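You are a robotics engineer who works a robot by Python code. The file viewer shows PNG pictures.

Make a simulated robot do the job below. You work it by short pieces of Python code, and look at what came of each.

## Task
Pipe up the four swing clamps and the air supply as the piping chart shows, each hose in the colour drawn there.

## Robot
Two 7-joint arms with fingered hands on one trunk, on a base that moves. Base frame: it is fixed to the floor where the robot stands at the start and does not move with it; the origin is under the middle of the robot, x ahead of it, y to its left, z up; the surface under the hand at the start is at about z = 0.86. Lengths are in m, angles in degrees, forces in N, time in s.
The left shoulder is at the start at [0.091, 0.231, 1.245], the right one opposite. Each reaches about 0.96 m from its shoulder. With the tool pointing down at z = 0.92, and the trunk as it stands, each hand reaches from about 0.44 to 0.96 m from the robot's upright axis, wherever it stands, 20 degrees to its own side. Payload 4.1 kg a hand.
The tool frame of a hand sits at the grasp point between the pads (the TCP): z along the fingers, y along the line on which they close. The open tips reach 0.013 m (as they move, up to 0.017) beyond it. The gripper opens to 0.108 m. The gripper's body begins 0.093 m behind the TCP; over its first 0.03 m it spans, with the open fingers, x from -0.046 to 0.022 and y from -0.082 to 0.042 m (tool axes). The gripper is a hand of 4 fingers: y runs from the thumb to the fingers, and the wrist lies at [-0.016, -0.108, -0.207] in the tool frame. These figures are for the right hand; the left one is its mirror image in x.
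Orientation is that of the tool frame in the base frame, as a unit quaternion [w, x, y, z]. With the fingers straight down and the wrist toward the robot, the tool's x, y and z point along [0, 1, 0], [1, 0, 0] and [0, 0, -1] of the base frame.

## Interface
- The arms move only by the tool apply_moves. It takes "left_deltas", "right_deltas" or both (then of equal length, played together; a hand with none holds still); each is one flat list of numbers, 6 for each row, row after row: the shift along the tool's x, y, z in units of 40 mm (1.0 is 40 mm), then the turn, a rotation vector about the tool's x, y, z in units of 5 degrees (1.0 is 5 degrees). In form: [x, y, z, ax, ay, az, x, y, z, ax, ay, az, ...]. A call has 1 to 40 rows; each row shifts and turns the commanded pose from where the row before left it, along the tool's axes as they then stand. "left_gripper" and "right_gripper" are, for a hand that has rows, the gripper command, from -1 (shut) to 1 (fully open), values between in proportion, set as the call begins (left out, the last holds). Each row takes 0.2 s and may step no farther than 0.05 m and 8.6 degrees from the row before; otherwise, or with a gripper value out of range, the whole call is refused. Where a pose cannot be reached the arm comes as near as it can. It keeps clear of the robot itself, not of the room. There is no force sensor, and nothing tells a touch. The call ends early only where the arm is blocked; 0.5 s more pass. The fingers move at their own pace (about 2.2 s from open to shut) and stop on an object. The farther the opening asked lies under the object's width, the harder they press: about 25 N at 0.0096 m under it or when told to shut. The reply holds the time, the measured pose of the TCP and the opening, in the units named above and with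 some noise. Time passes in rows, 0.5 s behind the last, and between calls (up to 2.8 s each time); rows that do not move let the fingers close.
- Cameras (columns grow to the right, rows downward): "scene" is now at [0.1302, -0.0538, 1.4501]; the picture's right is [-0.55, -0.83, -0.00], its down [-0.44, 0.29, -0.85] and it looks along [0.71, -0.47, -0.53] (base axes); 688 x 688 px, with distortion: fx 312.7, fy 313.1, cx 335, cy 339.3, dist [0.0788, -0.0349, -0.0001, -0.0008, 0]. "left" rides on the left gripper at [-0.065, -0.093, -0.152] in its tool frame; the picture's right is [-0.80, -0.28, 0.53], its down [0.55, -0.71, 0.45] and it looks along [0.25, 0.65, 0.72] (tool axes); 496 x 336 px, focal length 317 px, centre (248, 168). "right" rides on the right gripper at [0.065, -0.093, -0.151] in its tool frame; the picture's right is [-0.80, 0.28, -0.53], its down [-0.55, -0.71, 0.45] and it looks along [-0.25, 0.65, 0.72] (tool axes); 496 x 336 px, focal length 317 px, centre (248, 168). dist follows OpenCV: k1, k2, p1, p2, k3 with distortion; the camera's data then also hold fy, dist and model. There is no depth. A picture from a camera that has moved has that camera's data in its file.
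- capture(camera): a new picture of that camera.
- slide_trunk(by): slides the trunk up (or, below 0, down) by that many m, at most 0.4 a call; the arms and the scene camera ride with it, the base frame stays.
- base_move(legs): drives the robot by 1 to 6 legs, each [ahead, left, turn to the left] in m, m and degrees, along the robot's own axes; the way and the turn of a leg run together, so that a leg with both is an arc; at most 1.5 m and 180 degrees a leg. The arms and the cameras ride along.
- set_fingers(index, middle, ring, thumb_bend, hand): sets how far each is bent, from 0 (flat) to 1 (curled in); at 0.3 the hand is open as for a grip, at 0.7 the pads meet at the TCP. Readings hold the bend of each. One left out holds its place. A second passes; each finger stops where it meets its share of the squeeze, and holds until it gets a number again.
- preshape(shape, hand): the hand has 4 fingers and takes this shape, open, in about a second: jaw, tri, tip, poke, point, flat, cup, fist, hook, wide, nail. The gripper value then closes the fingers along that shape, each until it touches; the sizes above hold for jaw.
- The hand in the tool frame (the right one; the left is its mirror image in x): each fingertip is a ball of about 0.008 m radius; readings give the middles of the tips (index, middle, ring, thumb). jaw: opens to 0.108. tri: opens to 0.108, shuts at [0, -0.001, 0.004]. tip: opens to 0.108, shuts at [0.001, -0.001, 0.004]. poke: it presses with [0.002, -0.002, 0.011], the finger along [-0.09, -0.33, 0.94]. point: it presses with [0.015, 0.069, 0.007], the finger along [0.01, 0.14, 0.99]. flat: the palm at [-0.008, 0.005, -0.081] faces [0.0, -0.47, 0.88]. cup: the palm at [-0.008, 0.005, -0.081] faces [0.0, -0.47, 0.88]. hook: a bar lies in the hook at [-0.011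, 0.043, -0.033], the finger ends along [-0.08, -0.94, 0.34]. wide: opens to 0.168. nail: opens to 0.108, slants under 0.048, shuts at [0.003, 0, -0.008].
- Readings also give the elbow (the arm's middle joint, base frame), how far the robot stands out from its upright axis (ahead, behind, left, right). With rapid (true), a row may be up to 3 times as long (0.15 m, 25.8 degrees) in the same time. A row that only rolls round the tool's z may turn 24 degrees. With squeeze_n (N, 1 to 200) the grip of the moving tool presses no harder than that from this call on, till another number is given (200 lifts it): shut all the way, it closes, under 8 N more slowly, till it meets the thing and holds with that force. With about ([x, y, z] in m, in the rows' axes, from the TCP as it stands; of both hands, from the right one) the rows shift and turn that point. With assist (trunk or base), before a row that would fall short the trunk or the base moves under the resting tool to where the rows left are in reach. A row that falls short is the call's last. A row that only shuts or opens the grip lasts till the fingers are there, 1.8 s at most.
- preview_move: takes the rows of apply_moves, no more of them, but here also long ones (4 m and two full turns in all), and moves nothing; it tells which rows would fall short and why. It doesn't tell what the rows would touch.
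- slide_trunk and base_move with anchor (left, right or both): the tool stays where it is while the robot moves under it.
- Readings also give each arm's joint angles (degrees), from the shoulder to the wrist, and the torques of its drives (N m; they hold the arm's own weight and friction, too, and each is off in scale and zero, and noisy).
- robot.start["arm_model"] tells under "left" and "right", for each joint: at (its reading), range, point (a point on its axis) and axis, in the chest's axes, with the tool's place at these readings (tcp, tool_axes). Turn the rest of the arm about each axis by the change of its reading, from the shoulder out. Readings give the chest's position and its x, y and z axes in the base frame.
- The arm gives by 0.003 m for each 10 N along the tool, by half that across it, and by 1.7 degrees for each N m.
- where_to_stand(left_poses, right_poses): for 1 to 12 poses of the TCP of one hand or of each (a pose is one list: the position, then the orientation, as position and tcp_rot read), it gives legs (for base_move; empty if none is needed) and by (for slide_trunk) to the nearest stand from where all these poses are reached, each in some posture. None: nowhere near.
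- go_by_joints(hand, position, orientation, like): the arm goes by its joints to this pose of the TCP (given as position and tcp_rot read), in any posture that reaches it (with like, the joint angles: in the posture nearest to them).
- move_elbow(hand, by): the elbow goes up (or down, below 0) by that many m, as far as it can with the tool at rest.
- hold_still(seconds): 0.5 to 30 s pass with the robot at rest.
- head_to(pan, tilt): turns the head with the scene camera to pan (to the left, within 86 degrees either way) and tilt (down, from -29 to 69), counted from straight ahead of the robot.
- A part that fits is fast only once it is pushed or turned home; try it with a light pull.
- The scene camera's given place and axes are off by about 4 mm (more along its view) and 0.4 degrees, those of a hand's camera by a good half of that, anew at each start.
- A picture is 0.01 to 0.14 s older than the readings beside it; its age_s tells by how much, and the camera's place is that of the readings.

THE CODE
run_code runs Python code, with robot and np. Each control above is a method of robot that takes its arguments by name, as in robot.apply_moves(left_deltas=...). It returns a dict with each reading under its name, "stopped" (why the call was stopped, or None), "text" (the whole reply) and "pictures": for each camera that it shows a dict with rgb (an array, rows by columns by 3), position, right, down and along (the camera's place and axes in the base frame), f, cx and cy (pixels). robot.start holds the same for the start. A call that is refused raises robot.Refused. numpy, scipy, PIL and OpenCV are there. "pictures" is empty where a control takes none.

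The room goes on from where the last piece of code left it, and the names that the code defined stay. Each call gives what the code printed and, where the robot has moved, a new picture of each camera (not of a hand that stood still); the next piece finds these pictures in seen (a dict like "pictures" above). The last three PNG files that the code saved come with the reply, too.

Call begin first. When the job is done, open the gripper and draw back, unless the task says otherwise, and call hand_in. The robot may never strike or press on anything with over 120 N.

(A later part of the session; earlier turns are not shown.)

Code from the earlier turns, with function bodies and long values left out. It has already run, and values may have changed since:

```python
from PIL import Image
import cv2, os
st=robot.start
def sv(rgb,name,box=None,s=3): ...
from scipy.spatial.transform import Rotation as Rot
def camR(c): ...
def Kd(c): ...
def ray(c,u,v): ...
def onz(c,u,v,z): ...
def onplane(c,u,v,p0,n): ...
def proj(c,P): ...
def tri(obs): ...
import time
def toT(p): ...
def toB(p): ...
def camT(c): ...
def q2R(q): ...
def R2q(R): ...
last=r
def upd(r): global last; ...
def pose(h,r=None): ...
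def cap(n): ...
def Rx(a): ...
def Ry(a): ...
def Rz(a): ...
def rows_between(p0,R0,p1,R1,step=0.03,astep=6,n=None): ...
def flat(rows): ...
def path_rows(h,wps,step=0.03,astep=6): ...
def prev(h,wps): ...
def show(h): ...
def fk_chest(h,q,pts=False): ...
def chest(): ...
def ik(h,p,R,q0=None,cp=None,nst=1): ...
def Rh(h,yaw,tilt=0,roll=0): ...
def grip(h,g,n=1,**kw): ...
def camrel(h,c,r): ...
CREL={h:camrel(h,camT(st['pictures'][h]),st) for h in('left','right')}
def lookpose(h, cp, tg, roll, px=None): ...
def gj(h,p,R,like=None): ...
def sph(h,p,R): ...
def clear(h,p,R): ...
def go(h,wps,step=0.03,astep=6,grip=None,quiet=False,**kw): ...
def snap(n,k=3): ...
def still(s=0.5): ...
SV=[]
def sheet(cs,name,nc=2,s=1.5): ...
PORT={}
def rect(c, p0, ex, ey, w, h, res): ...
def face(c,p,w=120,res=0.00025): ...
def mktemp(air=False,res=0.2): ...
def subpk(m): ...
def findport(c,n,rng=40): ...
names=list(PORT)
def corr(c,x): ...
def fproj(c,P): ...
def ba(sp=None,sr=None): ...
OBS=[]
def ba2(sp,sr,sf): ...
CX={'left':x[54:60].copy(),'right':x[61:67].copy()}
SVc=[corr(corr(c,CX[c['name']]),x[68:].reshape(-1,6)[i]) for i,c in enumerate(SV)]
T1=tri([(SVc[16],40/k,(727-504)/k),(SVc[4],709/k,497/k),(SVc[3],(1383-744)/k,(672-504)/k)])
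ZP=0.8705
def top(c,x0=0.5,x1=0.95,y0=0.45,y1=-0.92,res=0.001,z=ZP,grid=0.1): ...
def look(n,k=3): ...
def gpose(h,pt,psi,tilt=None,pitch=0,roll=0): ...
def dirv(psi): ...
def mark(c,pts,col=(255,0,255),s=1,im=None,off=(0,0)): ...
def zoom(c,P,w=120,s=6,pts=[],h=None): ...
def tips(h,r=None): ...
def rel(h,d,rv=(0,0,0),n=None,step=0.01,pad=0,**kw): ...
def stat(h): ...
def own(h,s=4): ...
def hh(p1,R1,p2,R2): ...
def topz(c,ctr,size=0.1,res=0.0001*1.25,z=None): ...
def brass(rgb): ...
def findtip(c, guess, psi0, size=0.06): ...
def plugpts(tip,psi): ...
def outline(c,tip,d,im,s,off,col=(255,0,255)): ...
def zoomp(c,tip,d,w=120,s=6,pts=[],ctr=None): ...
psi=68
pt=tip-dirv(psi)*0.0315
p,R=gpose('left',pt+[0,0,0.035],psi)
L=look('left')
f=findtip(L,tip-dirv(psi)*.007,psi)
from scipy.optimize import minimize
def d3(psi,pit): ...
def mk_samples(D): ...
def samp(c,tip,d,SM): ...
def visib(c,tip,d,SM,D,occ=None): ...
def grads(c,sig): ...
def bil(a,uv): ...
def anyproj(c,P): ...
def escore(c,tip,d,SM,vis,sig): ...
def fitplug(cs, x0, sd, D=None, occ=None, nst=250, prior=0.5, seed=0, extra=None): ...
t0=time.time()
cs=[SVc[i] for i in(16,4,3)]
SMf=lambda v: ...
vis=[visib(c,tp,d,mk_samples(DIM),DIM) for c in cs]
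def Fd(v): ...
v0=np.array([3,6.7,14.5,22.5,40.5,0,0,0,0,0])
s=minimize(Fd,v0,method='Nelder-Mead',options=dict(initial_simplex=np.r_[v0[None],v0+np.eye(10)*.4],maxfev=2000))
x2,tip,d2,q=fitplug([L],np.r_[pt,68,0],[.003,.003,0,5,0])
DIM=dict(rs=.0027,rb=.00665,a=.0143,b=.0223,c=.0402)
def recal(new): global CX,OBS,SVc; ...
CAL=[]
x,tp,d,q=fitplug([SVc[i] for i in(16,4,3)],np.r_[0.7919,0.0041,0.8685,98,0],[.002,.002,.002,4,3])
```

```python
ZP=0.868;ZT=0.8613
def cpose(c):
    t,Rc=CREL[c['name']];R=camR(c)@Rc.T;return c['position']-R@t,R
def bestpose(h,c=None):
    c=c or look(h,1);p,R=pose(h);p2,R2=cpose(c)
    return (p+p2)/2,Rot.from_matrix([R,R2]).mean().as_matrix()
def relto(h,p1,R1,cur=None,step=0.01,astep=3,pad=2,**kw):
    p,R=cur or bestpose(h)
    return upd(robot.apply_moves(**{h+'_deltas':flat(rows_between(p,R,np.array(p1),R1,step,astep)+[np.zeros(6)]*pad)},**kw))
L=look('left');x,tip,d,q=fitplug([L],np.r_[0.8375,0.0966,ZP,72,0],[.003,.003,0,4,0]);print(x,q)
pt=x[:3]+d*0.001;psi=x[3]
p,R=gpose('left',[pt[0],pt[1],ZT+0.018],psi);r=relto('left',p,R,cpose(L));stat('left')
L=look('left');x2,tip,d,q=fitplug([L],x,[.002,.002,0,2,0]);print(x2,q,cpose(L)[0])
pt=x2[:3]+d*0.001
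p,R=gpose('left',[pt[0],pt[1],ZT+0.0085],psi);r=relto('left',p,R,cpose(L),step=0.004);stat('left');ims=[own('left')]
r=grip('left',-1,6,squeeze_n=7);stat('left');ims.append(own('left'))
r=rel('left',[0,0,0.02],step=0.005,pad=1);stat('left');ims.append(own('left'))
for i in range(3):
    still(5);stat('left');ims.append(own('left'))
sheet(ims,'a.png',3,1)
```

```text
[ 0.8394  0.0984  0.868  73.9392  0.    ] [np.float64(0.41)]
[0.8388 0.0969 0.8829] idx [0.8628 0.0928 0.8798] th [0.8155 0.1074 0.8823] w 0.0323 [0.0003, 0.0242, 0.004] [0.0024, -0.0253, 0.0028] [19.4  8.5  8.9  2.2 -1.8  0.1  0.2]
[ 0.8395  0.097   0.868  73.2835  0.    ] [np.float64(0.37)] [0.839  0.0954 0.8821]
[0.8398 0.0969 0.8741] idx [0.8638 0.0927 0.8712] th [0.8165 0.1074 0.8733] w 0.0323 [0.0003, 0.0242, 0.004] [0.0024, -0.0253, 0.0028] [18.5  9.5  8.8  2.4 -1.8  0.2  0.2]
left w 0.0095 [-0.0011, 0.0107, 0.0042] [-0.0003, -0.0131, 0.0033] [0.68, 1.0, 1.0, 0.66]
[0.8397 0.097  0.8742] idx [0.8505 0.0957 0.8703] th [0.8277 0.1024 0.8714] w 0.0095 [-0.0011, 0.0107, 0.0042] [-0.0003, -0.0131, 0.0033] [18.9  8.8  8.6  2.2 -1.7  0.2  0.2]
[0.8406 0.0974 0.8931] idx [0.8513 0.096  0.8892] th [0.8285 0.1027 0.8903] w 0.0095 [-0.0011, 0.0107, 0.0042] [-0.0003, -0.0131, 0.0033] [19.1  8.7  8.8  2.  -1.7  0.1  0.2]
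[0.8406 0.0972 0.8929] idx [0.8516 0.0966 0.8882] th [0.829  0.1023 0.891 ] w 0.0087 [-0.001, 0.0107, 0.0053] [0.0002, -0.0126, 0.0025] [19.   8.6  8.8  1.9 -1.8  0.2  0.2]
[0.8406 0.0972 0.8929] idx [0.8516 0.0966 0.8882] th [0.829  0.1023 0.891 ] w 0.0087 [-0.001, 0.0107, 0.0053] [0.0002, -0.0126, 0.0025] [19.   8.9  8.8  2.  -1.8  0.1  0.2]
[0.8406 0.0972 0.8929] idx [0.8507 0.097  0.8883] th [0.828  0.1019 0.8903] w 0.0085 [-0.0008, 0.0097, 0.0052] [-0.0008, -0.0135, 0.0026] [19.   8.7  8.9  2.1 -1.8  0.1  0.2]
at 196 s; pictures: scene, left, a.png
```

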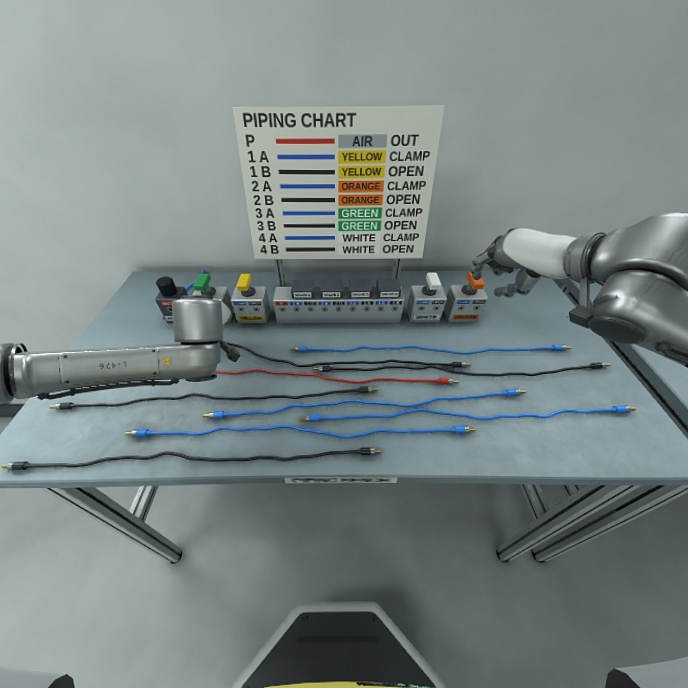

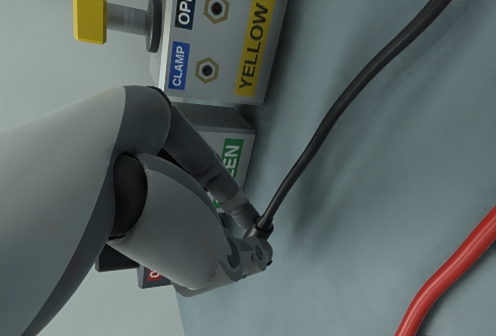

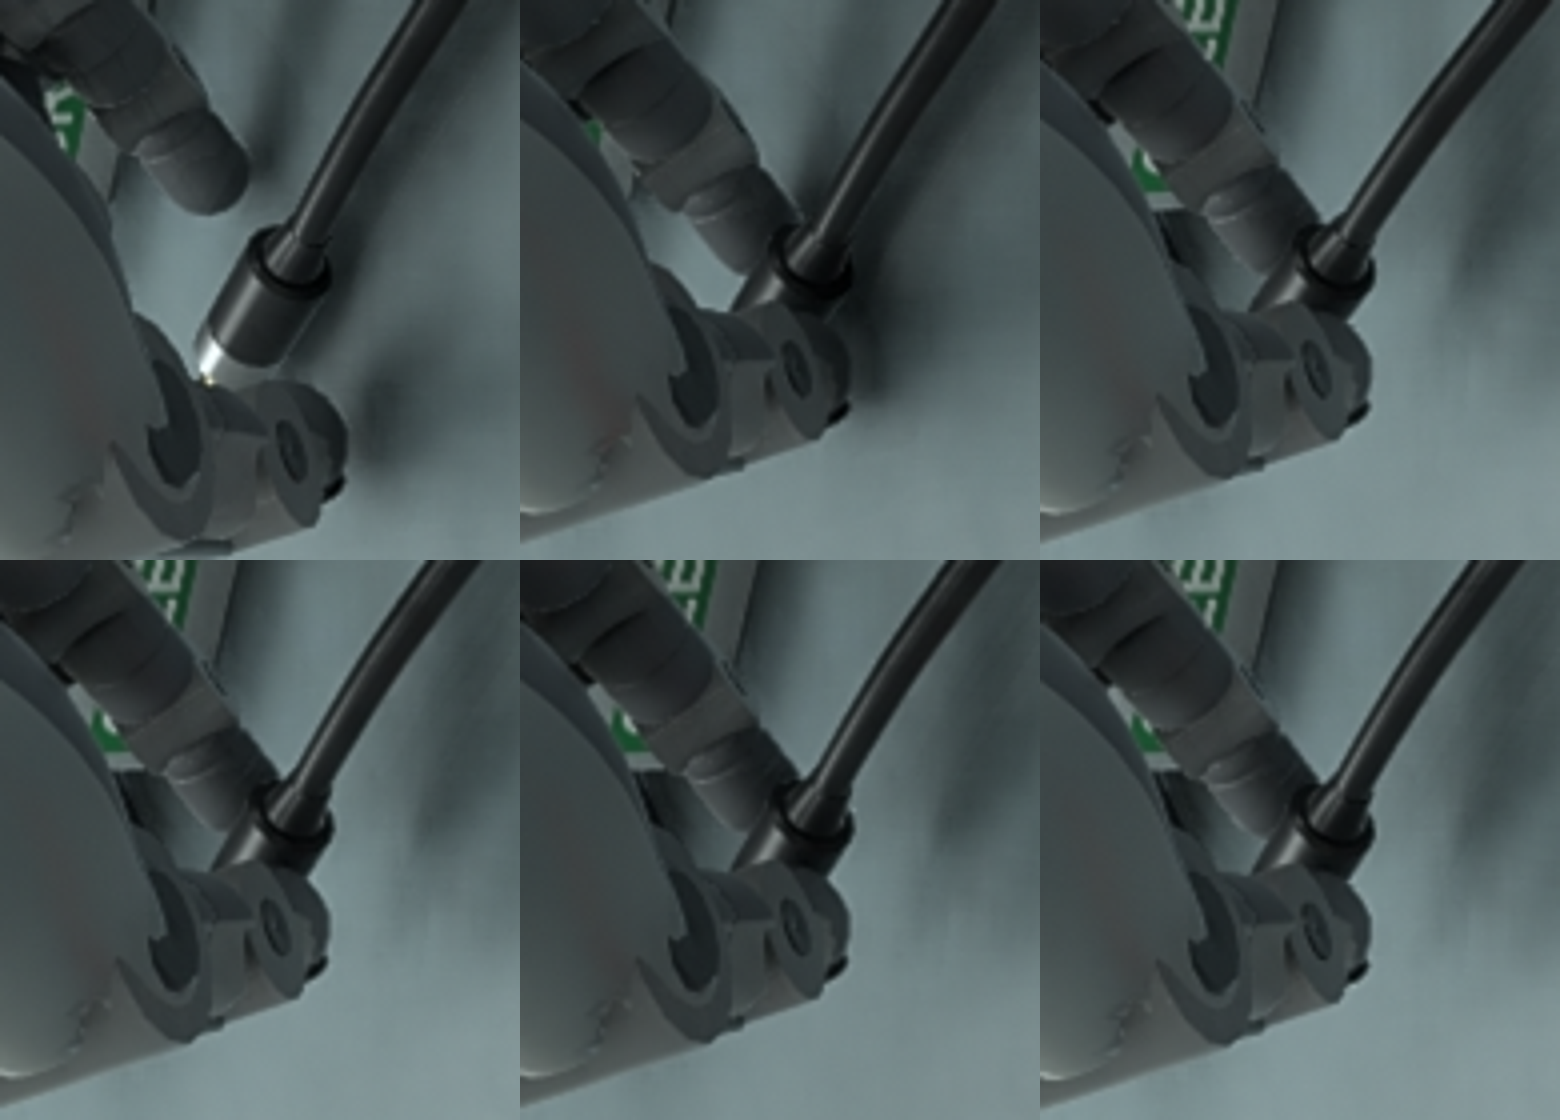

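```python
ims=[]
for a in(55,40,25,10,0):
    p,R=gpose('left',[0.84,0.09,0.892],a);r=relto('left',p,R,pose('left'),astep=3);stat('left');ims.append(own('left'))
    if last['left_grip_width']<0.005: break
sheet(ims,'a.png',3,1)
```

```text
[0.839  0.0865 0.8941] idx [0.8485 0.083  0.8895] th [0.8286 0.0951 0.8915] w 0.0085 [-0.0008, 0.0097, 0.0052] [-0.0008, -0.0135, 0.0026] [17.8 10.   9.   1.8 -1.5  0.4  0.2]
[0.8391 0.0894 0.8945] idx [0.8473 0.0837 0.8899] th [0.8311 0.1004 0.892 ] w 0.0085 [-0.0008, 0.0097, 0.0052] [-0.0008, -0.0135, 0.0026] [16.5  9.8  9.   1.6 -1.3  0.5  0.2]
[0.8366 0.089  0.8963] idx [0.8395 0.0837 0.8915] th [0.8339 0.0973 0.893 ] w 0.0 [-0.0026, 0.0061, 0.004] [-0.0012, -0.0086, 0.0033] [16.9 10.9  8.9  1.4 -1.   0.6  0.2]
at 202 s; pictures: scene, left, a.png
```

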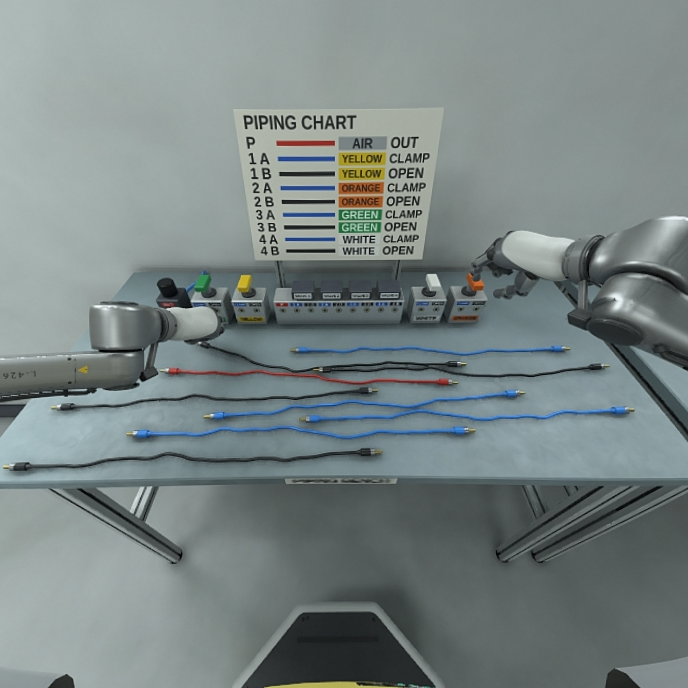

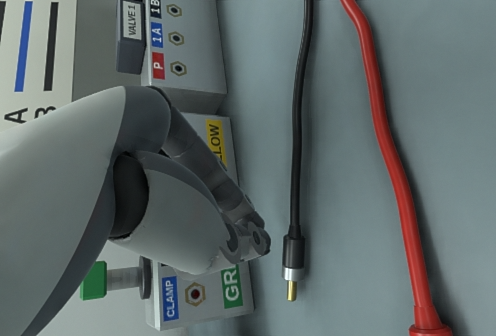

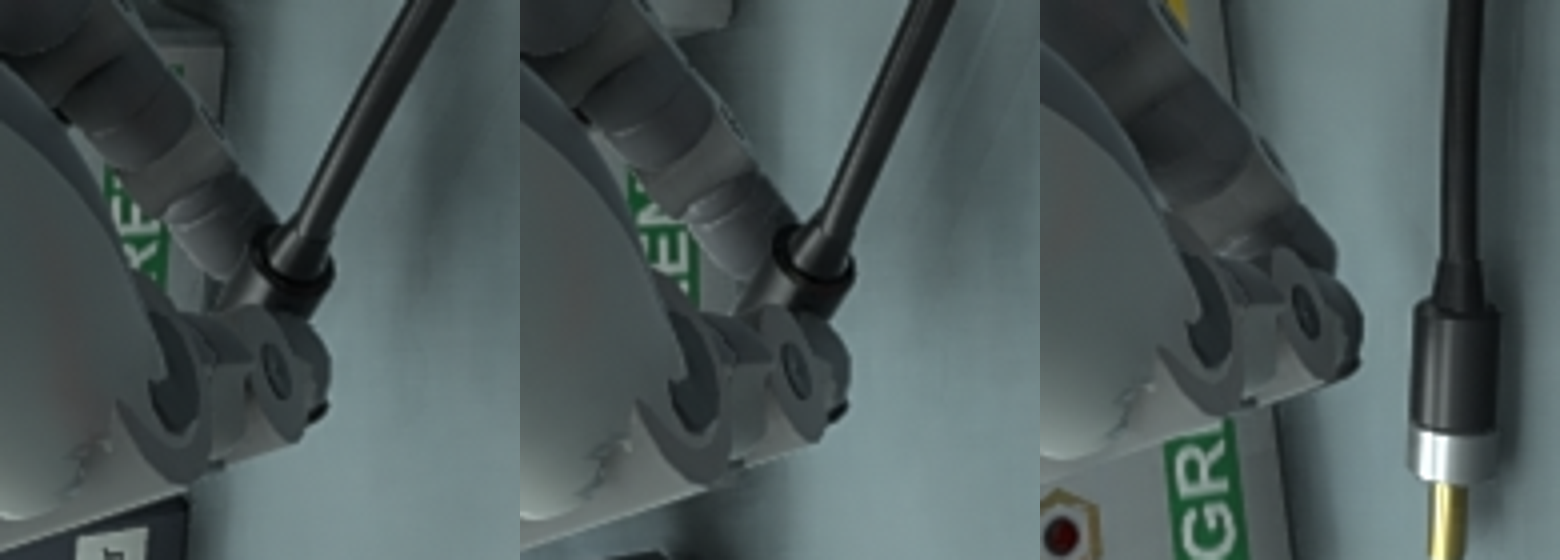

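```python
r=go('left',[([0.78,0.12,0.97],Rh('left',10,20))])
r=upd(robot.preshape(shape='tri',hand='left'));r=grip('left',-0.4,4,squeeze_n=15);print(last['left_fingertips'])
def hover(h,ctr,psi,tilt,dz=0.035):
    p,R=gpose(h,[ctr[0],ctr[1],ZP+dz],psi,tilt)
    p0,R0=pose(h);zz=max(p0[2],p[2]+0.04)
    r=go(h,[(np.r_[p[:2],zz],R),(p,R)]);still()
    c=look(h);x,tip,d,q=fitplug([c],np.r_[ctr[0],ctr[1],ZP,psi,0],[.005,.005,0,6,0],nst=500);print(x,q)
    Image.fromarray(zoomp(c,tip,d,160,5,tips(h))).save('a.png')
    return c,x
c,x=hover('left',[0.756,0.148],88,0)
```

```text
left p [0.7813 0.1195 0.9694] x [0.166 0.984 0.061] y [ 0.924 -0.177  0.34 ] z [ 0.345  0.    -0.938] w 0.0 q [34.6, 80.3, -56.8, 123.8, 12.4, -43.8, 75.2] elb [0.356 0.377 1.177]
left w 0.0331 [-0.0093, 0.0242, 0.004] [0.0017, -0.0237, 0.0027] [0.58, 0.58, 0.95, 0.58]
[[-0.0093, 0.0242, 0.004], [0.01, 0.024, 0.0039], [0.0272, -0.0077, -0.0595], [0.0017, -0.0237, 0.0027]]
left p [0.7545 0.1468 0.9076] x [ 0.034  0.999 -0.005] y [ 0.999 -0.034 -0.003] z [-0.003 -0.005 -1.   ] w 0.0332 q [44.0, 80.3, -65.6, 120.7, 38.6, -51.3, 68.5] elb [0.384 0.371 1.194]
[ 0.755   0.1481  0.868  82.3332  0.    ] [np.float64(0.28)]
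at 211 s; pictures: scene, left, a.png
```

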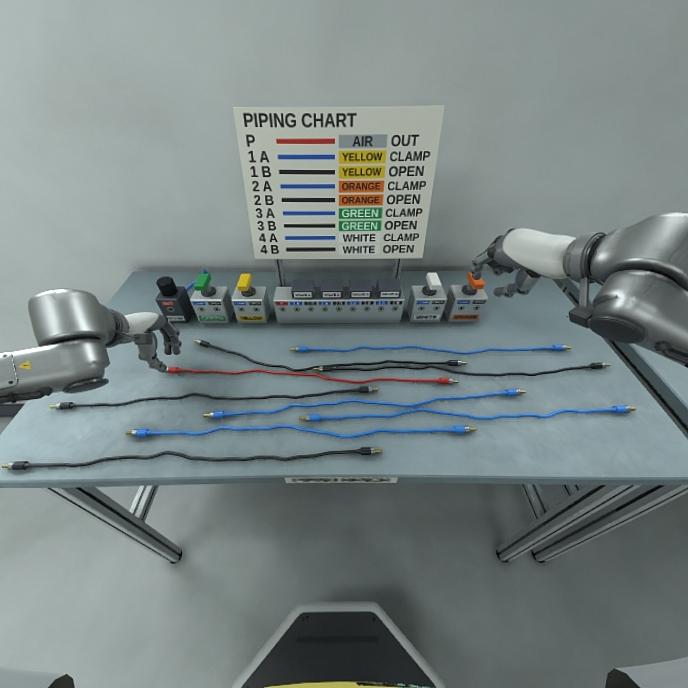

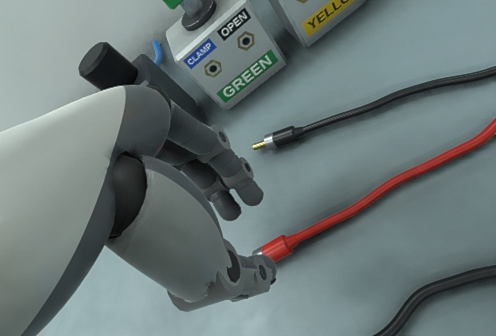

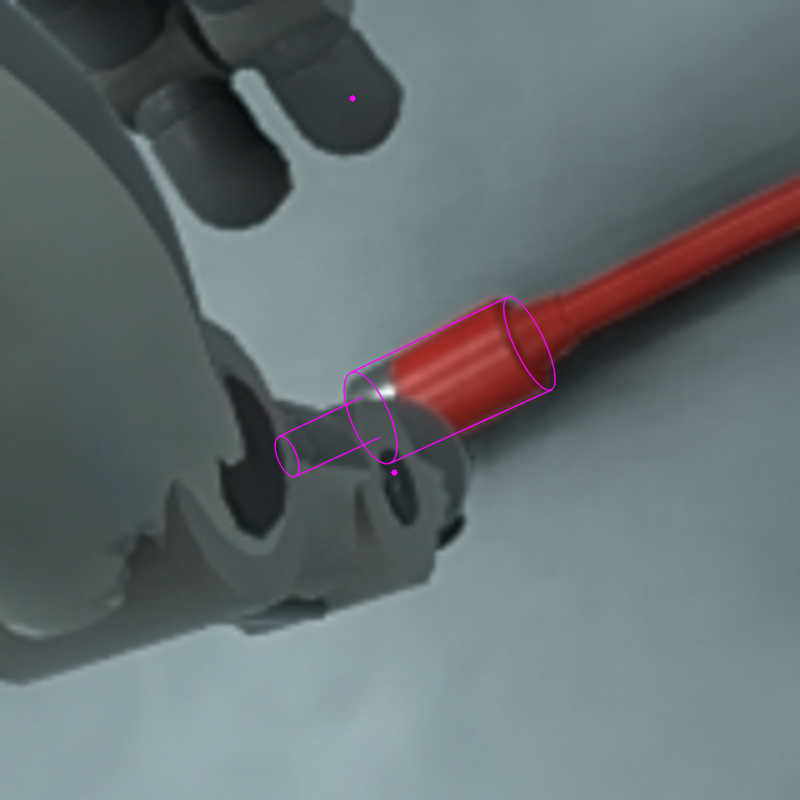

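```python
def armok(h,q):
    c,CR=chest();P=fk_chest(h,q,True)[2]@CR.T+c
    pts=np.r_[P[3]+np.linspace(0,1,6)[:,None]*(P[5]-P[3]),P[2]+np.linspace(0,1,6)[:,None]*(P[3]-P[2])]
    d=np.linalg.norm(np.maximum(np.maximum(np.array([.51,-.89,.8])-pts,pts-np.array([1.2,.42,.87])),0),axis=1)-.06
    return round(d.min(),3)
def obsposes(h,cp,tg,other,rolls=range(-180,180,20),px=None,q0=None,mc=0.012,verbose=True):
    out=[]
    for roll in rolls:
        p,R=lookpose(h,np.array(cp,float),tg,roll,px);cl=clear(h,p,R);d_=hh(*other,p,R) if h=='right' else hh(p,R,*other)
        if cl.min()>mc and d_>mc:
            k=ik(h,p,R,q0=q0 if q0 is not None else [60,10,-60,80,20,-40,30]);a=armok(h,k[1])
            if k[0]<1:
                out.append((roll,p,R,k[1],k[2],a))
                if verbose:print(roll,p,cl,d_,k[1],k[2],a)
    return out
xr=x.copy();pt=xr[:3]+dirv(xr[3])*0.0045
pg,Rg=gpose('left',[pt[0],pt[1],ZT+0.0085],xr[3],0)
o=obsposes('right',[0.72,-0.1,0.925],pt,(pg,Rg))
```

```text
-140 [0.7262 0.0869 0.947 ] [0.019 0.146 0.228] 0.028 [ 60.  13. -81.  77. -25.   9. -20.] 36.0 0.076
-120 [0.7485 0.0844 0.95  ] [0.018 0.124 0.206] 0.023 [ 62.  13. -80.  73. -19.  12.  -6.] 36.0 0.086
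-100 [0.7702 0.0803 0.9453] [0.019 0.104 0.187] 0.026 [ 66.  13. -85.  74.  13.  12. -12.] 36.0 0.083
-80 [0.7888 0.075  0.9335] [0.02  0.087 0.166] 0.024 [ 72.  14. -91.  74.  43.  15. -15.] 37.0 0.08
-60 [0.802  0.0692 0.9161] [0.022 0.07  0.145] 0.029 [ 75.  12. -98.  68.  55.  22.  -2.] 35.0 0.056
at 211 s; pictures: none, as the robot has not moved
```

```python
r=relto('left',pg+[0,0,0.002],Rg,cpose(c),step=0.008);stat('left')
o=obsposes('right',[0.72,-0.13,0.93],pt,(pg,Rg),rolls=[-80]);_,p,R,q,_,_=o[0]
r=gj('right',p+[0,-0.2,0.12],R,like=ik('right',p+[0,-0.2,0.12],R,q0=q)[1])
r=go('right',[(p+[0,-0.03,0.04],R),(p,R)],step=0.02);still()
O=look('right');Image.fromarray(zoom(O,pt+[0,0,.01],100,9,tips('left'))).save('a.png')
```

```text
[0.7568 0.1527 0.8749] idx [0.7795 0.1403 0.8709] th [0.7335 0.1576 0.8722] w 0.0332 [-0.0093, 0.0242, 0.004] [0.0017, -0.0237, 0.0027] [13.1 13.   9.1  1.4 -1.6  0.7  0.2]
-80 [0.7862 0.046  0.9395] [0.025 0.089 0.165] 0.054 [ 70.  18. -90.  77.  37.  16. -11.] 41.0 0.079
right p [ 0.7865 -0.1535  1.0593] x [-0.695 -0.065 -0.716] y [-0.531  0.718  0.45 ] z [ 0.485  0.693 -0.534] w 0.0336 q [62.6, 45.6, -71.6, 93.3, -15.8, 26.1, 39.8] elb [ 0.552 -0.649  1.134]
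right p [0.7861 0.0454 0.938 ] x [-0.697 -0.063 -0.715] y [-0.529  0.718  0.453] z [ 0.484  0.693 -0.534] w 0.0336 q [60.2, 14.1, -74.9, 67.0, -16.1, 21.5, 29.0] elb [ 0.572 -0.458  1.043]
at 218 s; pictures: scene, right, left, a.png
```

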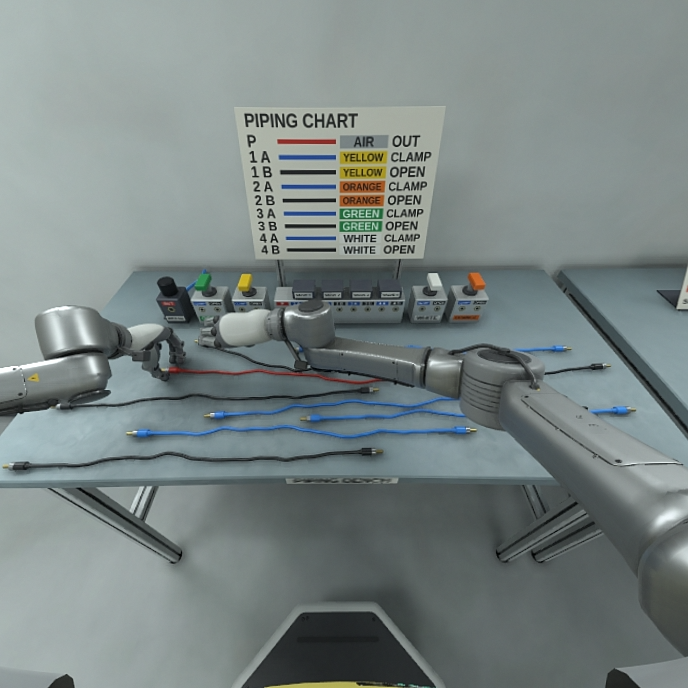

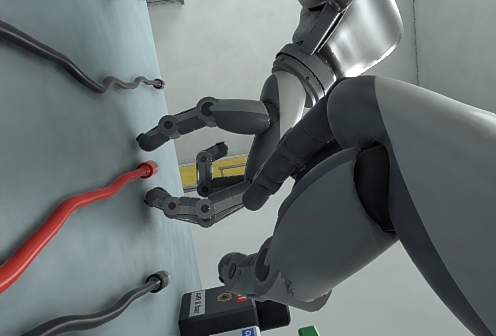

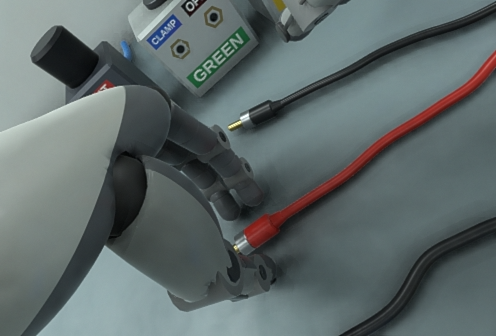

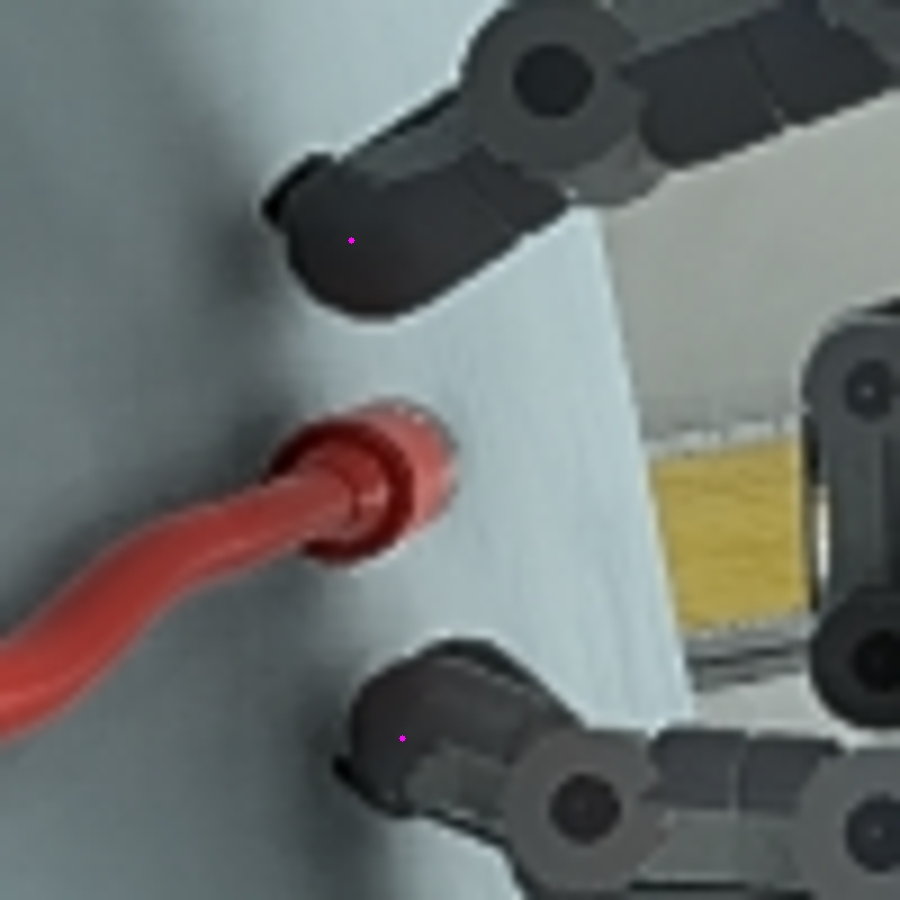

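```python
def endview(c,P,psi,w=0.07,res=0.00015):
    n=int(w/res);im=rect(c,P,dirv(psi-90),[0,0,-1],n,n,res).copy()
    for k in range(-3,4): 
        v=int(n/2+k*0.01/res);cv2.line(im,(0,v),(10,v),(255,255,0),1)
    return im
ctr=np.r_[pt[:2],ZP+0.012]
ims=[endview(look('right'),ctr,xr[3])]
r=rel('left',[0,0,-0.003],pad=2);stat('left');ims.append(endview(look('right'),ctr,xr[3]))
r=grip('left',-0.7,3);stat('left');ims.append(endview(look('right'),ctr,xr[3]))
r=grip('left',-1,5,squeeze_n=15);stat('left');ims.append(endview(look('right'),ctr,xr[3]))
r=rel('left',[0,0,0.015],step=0.005,pad=2);stat('left');ims.append(endview(look('right'),ctr,xr[3]))
still(5);stat('left');ims.append(endview(look('right'),ctr,xr[3]))
sheet(ims,'a.png',3,1)
```

```text
[0.7568 0.1552 0.8733] idx [0.7796 0.1427 0.8693] th [0.7336 0.16   0.8706] w 0.0335 [-0.0093, 0.0242, 0.004] [0.0017, -0.0237, 0.0027] [12.  12.   7.4  1.5 -1.1  0.6  0.1]
left w 0.0198 [-0.0091, 0.0136, 0.0026] [-0.0004, -0.0143, 0.0026] [0.66, 0.67, 0.96, 0.63]
[0.7564 0.1539 0.8717] idx [0.7686 0.143  0.8691] th [0.7421 0.1554 0.8692] w 0.0198 [-0.0091, 0.0136, 0.0026] [-0.0004, -0.0143, 0.0026] [12.5 12.7  8.6  1.5 -1.3  0.8  0.2]
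left w 0.0145 [-0.0092, 0.0128, 0.0031] [-0.0011, -0.0126, 0.0014] [0.67, 0.68, 1.0, 0.65]
[0.7567 0.1538 0.8721] idx [0.7682 0.1429 0.869 ] th [0.7441 0.1544 0.8707] w 0.0145 [-0.0092, 0.0128, 0.0031] [-0.0011, -0.0126, 0.0014] [11.8 12.6  7.6  1.8 -1.1  0.6  0.1]
[0.7575 0.1531 0.8871] idx [0.769  0.1423 0.884 ] th [0.7452 0.1542 0.8861] w 0.014 [-0.0092, 0.0128, 0.0031] [-0.0006, -0.0123, 0.001] [14.1 12.9  9.2  1.8 -1.5  0.8  0.2]
[0.7575 0.1531 0.8871] idx [0.7683 0.1427 0.8839] th [0.7441 0.1552 0.886 ] w 0.0129 [-0.0089, 0.0121, 0.0032] [0.0003, -0.0136, 0.0011] [13.6 13.3  9.   1.6 -1.5  0.8  0.2]
at 229 s; pictures: scene, left, a.png
```

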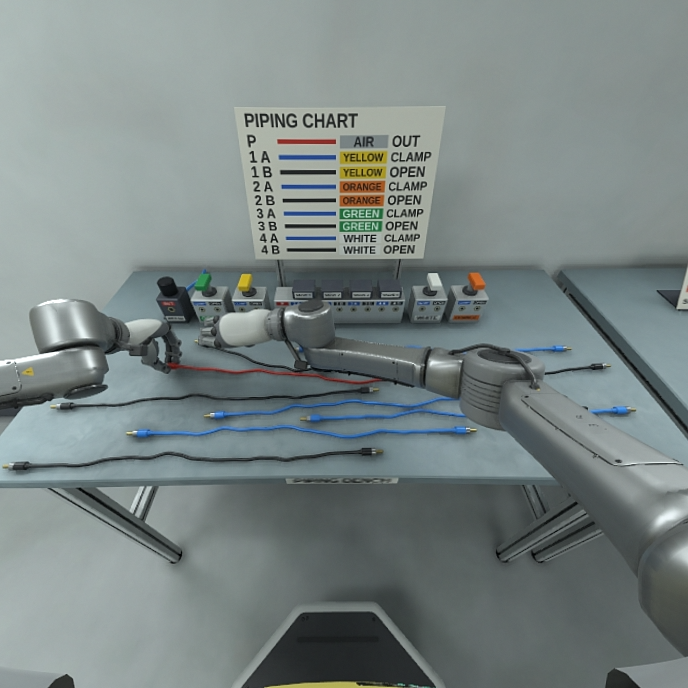

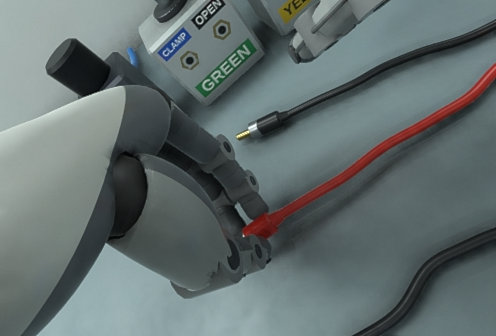

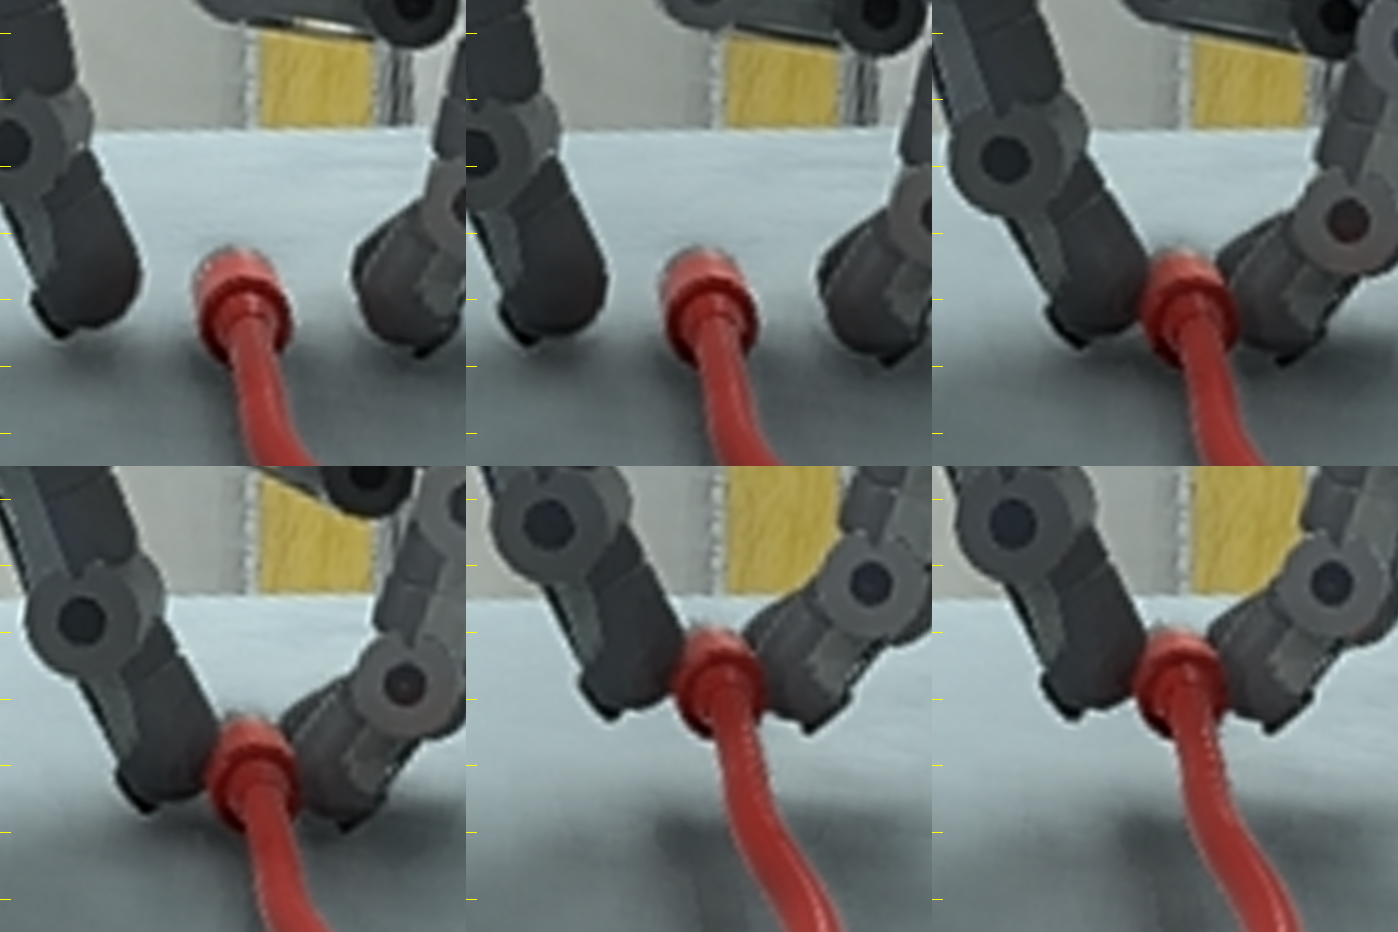

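```python
r=rel('right',[0,-0.06,0.01],step=0.02)
ims=[];ims2=[]
for a in(60,40,20,0,-15):
    p,R=gpose('left',[0.765,0.155,0.895],a,0);r=relto('left',p,R,pose('left'),astep=3);stat('left');ims.append(own('left',3))
    O=look('right');ims2.append(cv2.resize(endview(O,[0.765,0.155,0.90],83,0.09,0.0002),(390,420)))
    if last['left_grip_width']<0.005: break
sheet(ims+ims2,'a.png',len(ims),0.85)
```

```text
[0.7643 0.1559 0.8991] idx [0.7704 0.1422 0.8959] th [0.7526 0.1629 0.898 ] w 0.0124 [-0.0089, 0.0121, 0.0032] [0.0003, -0.0136, 0.0011] [14.5 12.2  9.3  0.7 -1.4  1.1  0.2]
[0.7654 0.1557 0.897 ] idx [0.7663 0.1407 0.8938] th [0.7569 0.1663 0.8959] w 0.0124 [-0.0089, 0.0121, 0.0032] [0.0003, -0.0136, 0.0011] [16.2 11.2  9.4 -0.1 -1.1  1.1  0.2]
[0.7659 0.1536 0.8994] idx [0.761  0.1393 0.8963] th [0.7615 0.1665 0.8982] w 0.0109 [-0.0095, 0.0118, 0.0031] [0.0003, -0.0136, 0.0011] [17.6 11.9  9.4  0.2 -0.6  0.8  0.2]
[0.765  0.1542 0.8986] idx [0.7557 0.1472 0.8967] th [0.7625 0.1568 0.8991] w 0.0098 [-0.0093, 0.007, 0.0019] [-0.0025, -0.0026, -0.0005] [18.2 11.8  9.1  0.  -0.4  0.4  0.1]
[0.7651 0.1548 0.8981] idx [0.7543 0.1514 0.8937] th [0.7635 0.1574 0.896 ] w 0.0002 [-0.0096, 0.0061, 0.0044] [-0.0022, -0.0021, 0.0021] [20.2 11.7  8.6  0.6 -0.3  0.4  0.2]
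at 242 s; pictures: scene, right, left, a.png
```

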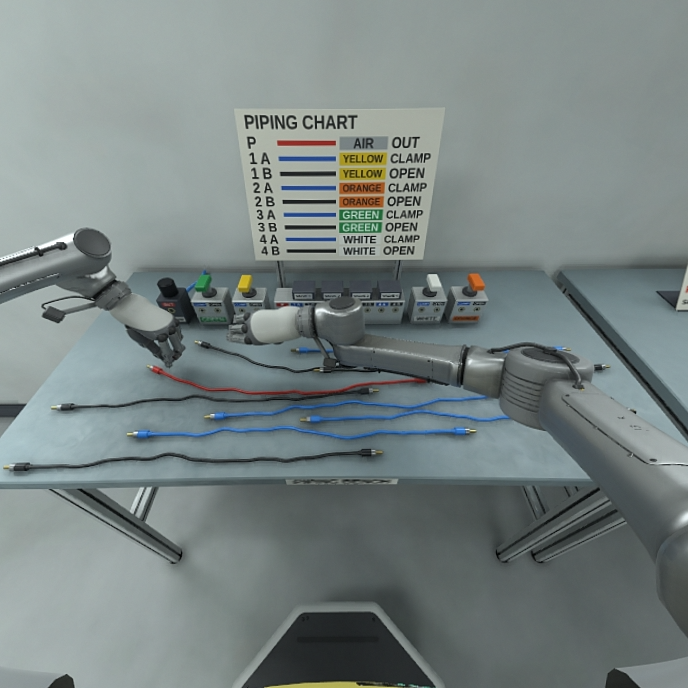

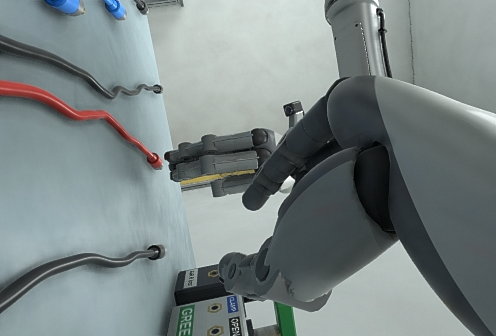

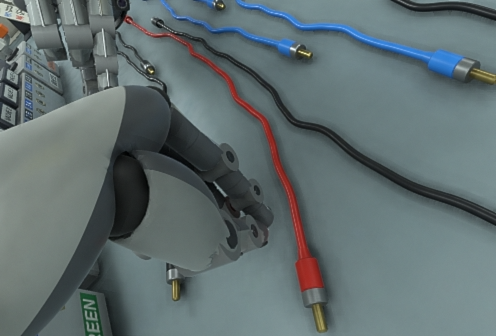

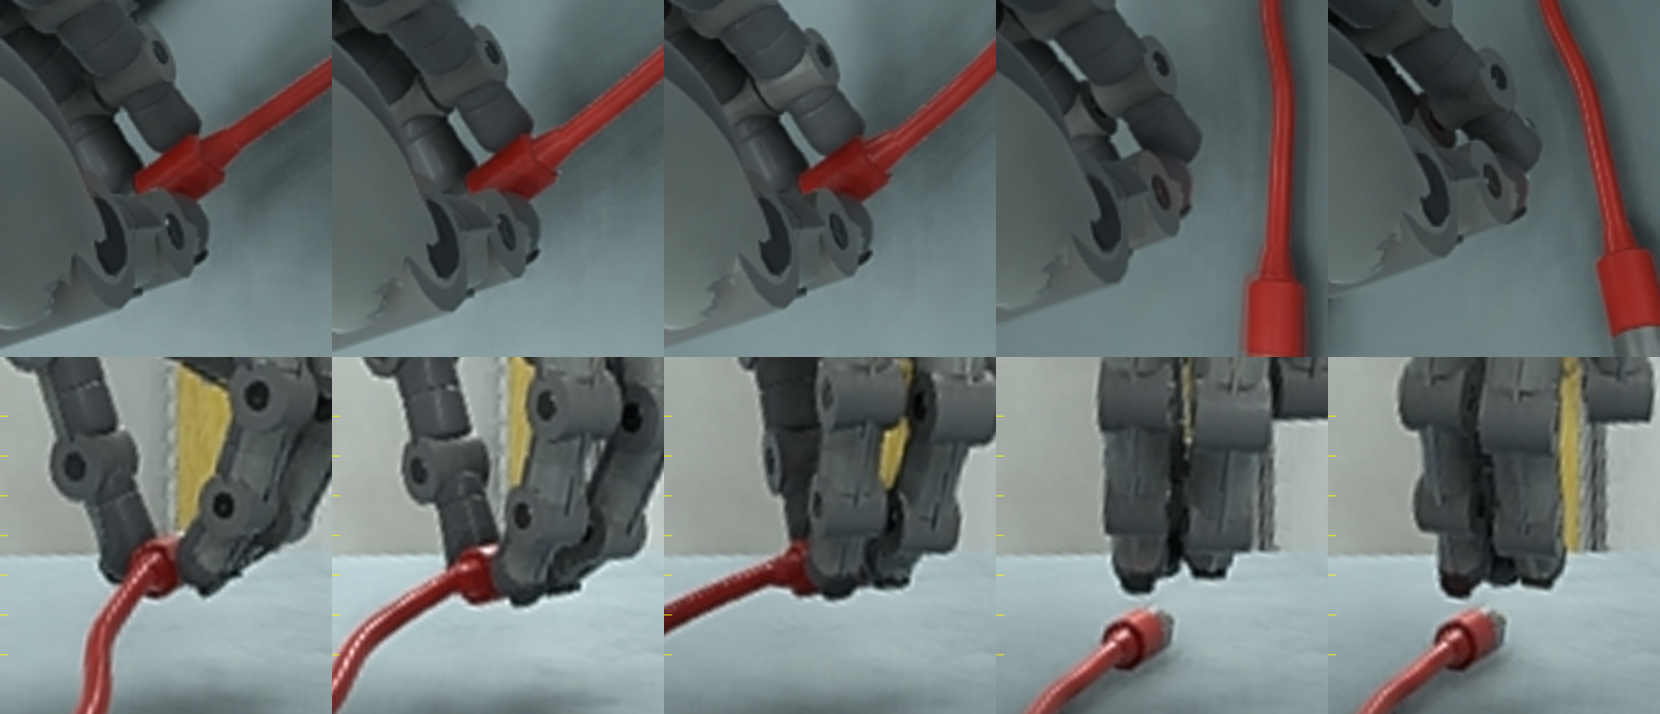

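```python
L=look('left');O=look('right')
g=onz(L,311,275,ZP);g2=onz(L,322,331,ZP);print(g,np.degrees(np.arctan2(*(g2-g)[[1,0]])))
r=rel('left',[0,0,0.04],step=0.02)
r=upd(robot.preshape(shape='nail',hand='left'));r=grip('left',-0.5,5,squeeze_n=5)
psi=np.degrees(np.arctan2(*(g2-g)[[1,0]]))
c,xr=hover('left',g,psi,0,0.03)
r=rel('right',[0,0.07,-0.01],step=0.02)
```

```text
[0.7602 0.1887 0.868 ] 61.08867835921017
left w 0.0276 [-0.0015, 0.021, -0.0073] [-0.0003, -0.0218, -0.0094] [0.69, 0.93, 0.95, 0.3]
left p [0.7626 0.1907 0.9033] x [0.49  0.872 0.004] y [ 0.872 -0.49  -0.001] z [ 0.002  0.004 -1.   ] w 0.0276 q [56.8, 86.3, -79.9, 112.2, 70.2, -27.7, 20.8] elb [0.378 0.376 1.248]
[ 0.758   0.1869  0.868  63.5888  0.    ] [np.float64(0.27)]
at 252 s; pictures: scene, right, left, a.png
```

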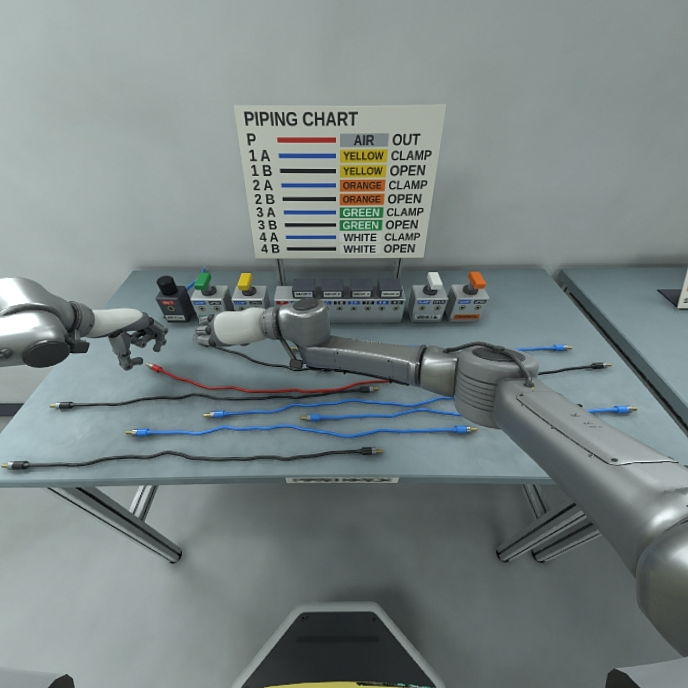

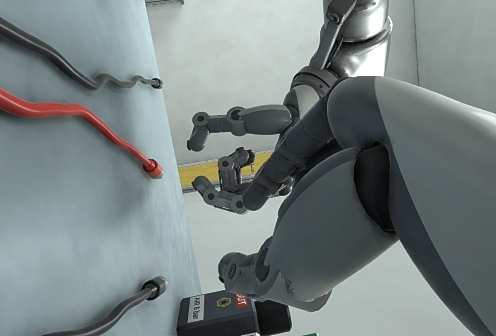

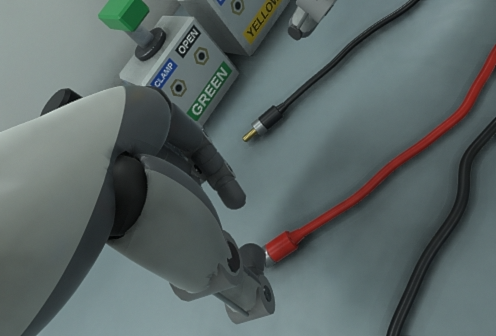

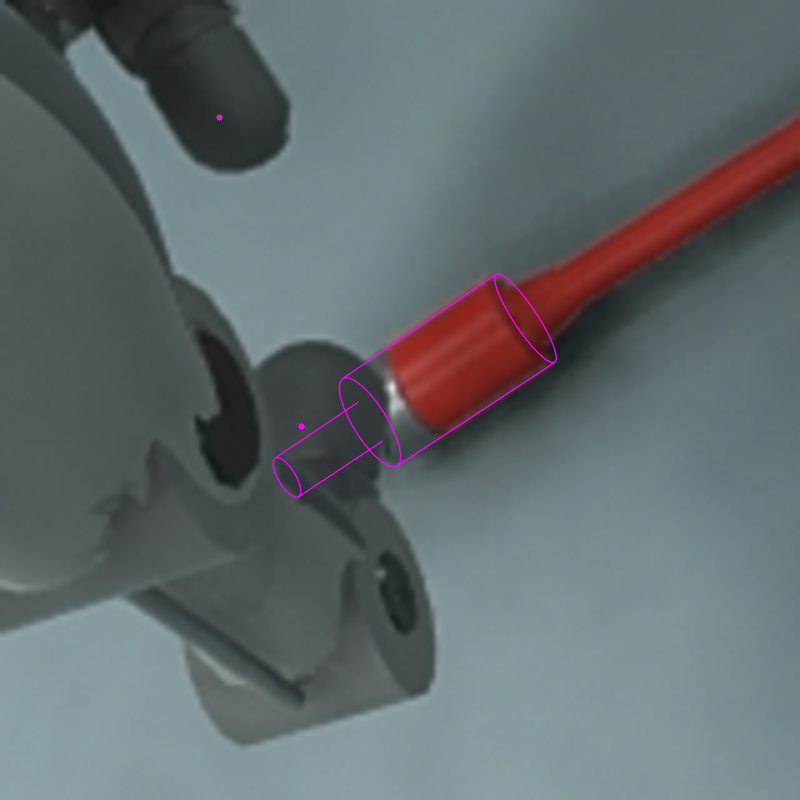

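```python
pt=xr[:3]+dirv(xr[3])*0.001
R=Rz(xr[3])@Rh('left',90,0);p=np.r_[pt[:2],ZT+0.0085]-R@np.array([-0.001,0,-0.0083])
r=relto('left',p+[0,0,.003],R,cpose(c),step=0.008);stat('left')
ctr=np.r_[pt[:2],ZP+0.012];ev=lambda:endview(look('right'),ctr,80)
ims=[ev()]
r=rel('left',[0,0,-0.003],pad=2);stat('left');ims.append(ev())
r=grip('left',-1,6,squeeze_n=5);stat('left');ims.append(ev())
r=grip('left',-1,3,squeeze_n=15);stat('left');ims.append(ev())
r=rel('left',[0,0,0.015],step=0.005,pad=2);stat('left');ims.append(ev())
still(10);stat('left');ims.append(ev())
sheet(ims,'a.png',3,1)
```

```text
[0.7598 0.1896 0.8664] idx [0.778  0.1789 0.8736] th [0.7403 0.1991 0.8759] w 0.0276 [-0.0015, 0.021, -0.0073] [-0.0003, -0.0218, -0.0094] [14.5 13.6  8.8  0.6 -1.2  1.1  0.1]
[0.7588 0.1887 0.8645] idx [0.777  0.178  0.8718] th [0.7392 0.1982 0.8739] w 0.0276 [-0.0015, 0.021, -0.0073] [-0.0003, -0.0218, -0.0094] [13.3 13.1  8.9  0.8 -1.3  1.1  0.2]
left w 0.0082 [-0.0029, 0.0118, -0.0074] [-0.0019, -0.0119, -0.0081] [0.72, 0.99, 1.0, 0.3]
[0.7587 0.1887 0.8646] idx [0.768  0.1808 0.872 ] th [0.7473 0.1923 0.8727] w 0.0082 [-0.0029, 0.0118, -0.0074] [-0.0019, -0.0119, -0.0081] [13.7 13.   8.7  0.6 -1.2  1.1  0.2]
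left w 0.0072 [-0.0034, 0.0111, -0.0081] [-0.0019, -0.0119, -0.0081] [0.73, 1.0, 1.0, 0.29]
[0.7586 0.1886 0.8647] idx [0.7671 0.1807 0.8728] th [0.7472 0.1923 0.8728] w 0.0072 [-0.0034, 0.0111, -0.0081] [-0.0019, -0.0119, -0.0081] [13.9 13.   8.6  0.4 -1.2  1.   0.2]
[0.7596 0.1887 0.8775] idx [0.768  0.1807 0.8856] th [0.7481 0.1923 0.8856] w 0.0071 [-0.0034, 0.0111, -0.0081] [-0.0019, -0.0119, -0.0081] [13.8 12.3  8.9  0.5 -1.3  1.1  0.2]
[0.7587 0.1886 0.8785] idx [0.7676 0.1811 0.8855] th [0.7489 0.1911 0.8874] w 0.0055 [-0.0028, 0.0113, -0.007] [-0.0022, -0.01, -0.0089] [14.2 12.7  9.   0.3 -1.2  1.1  0.2]
at 269 s; pictures: scene, left, a.png
```

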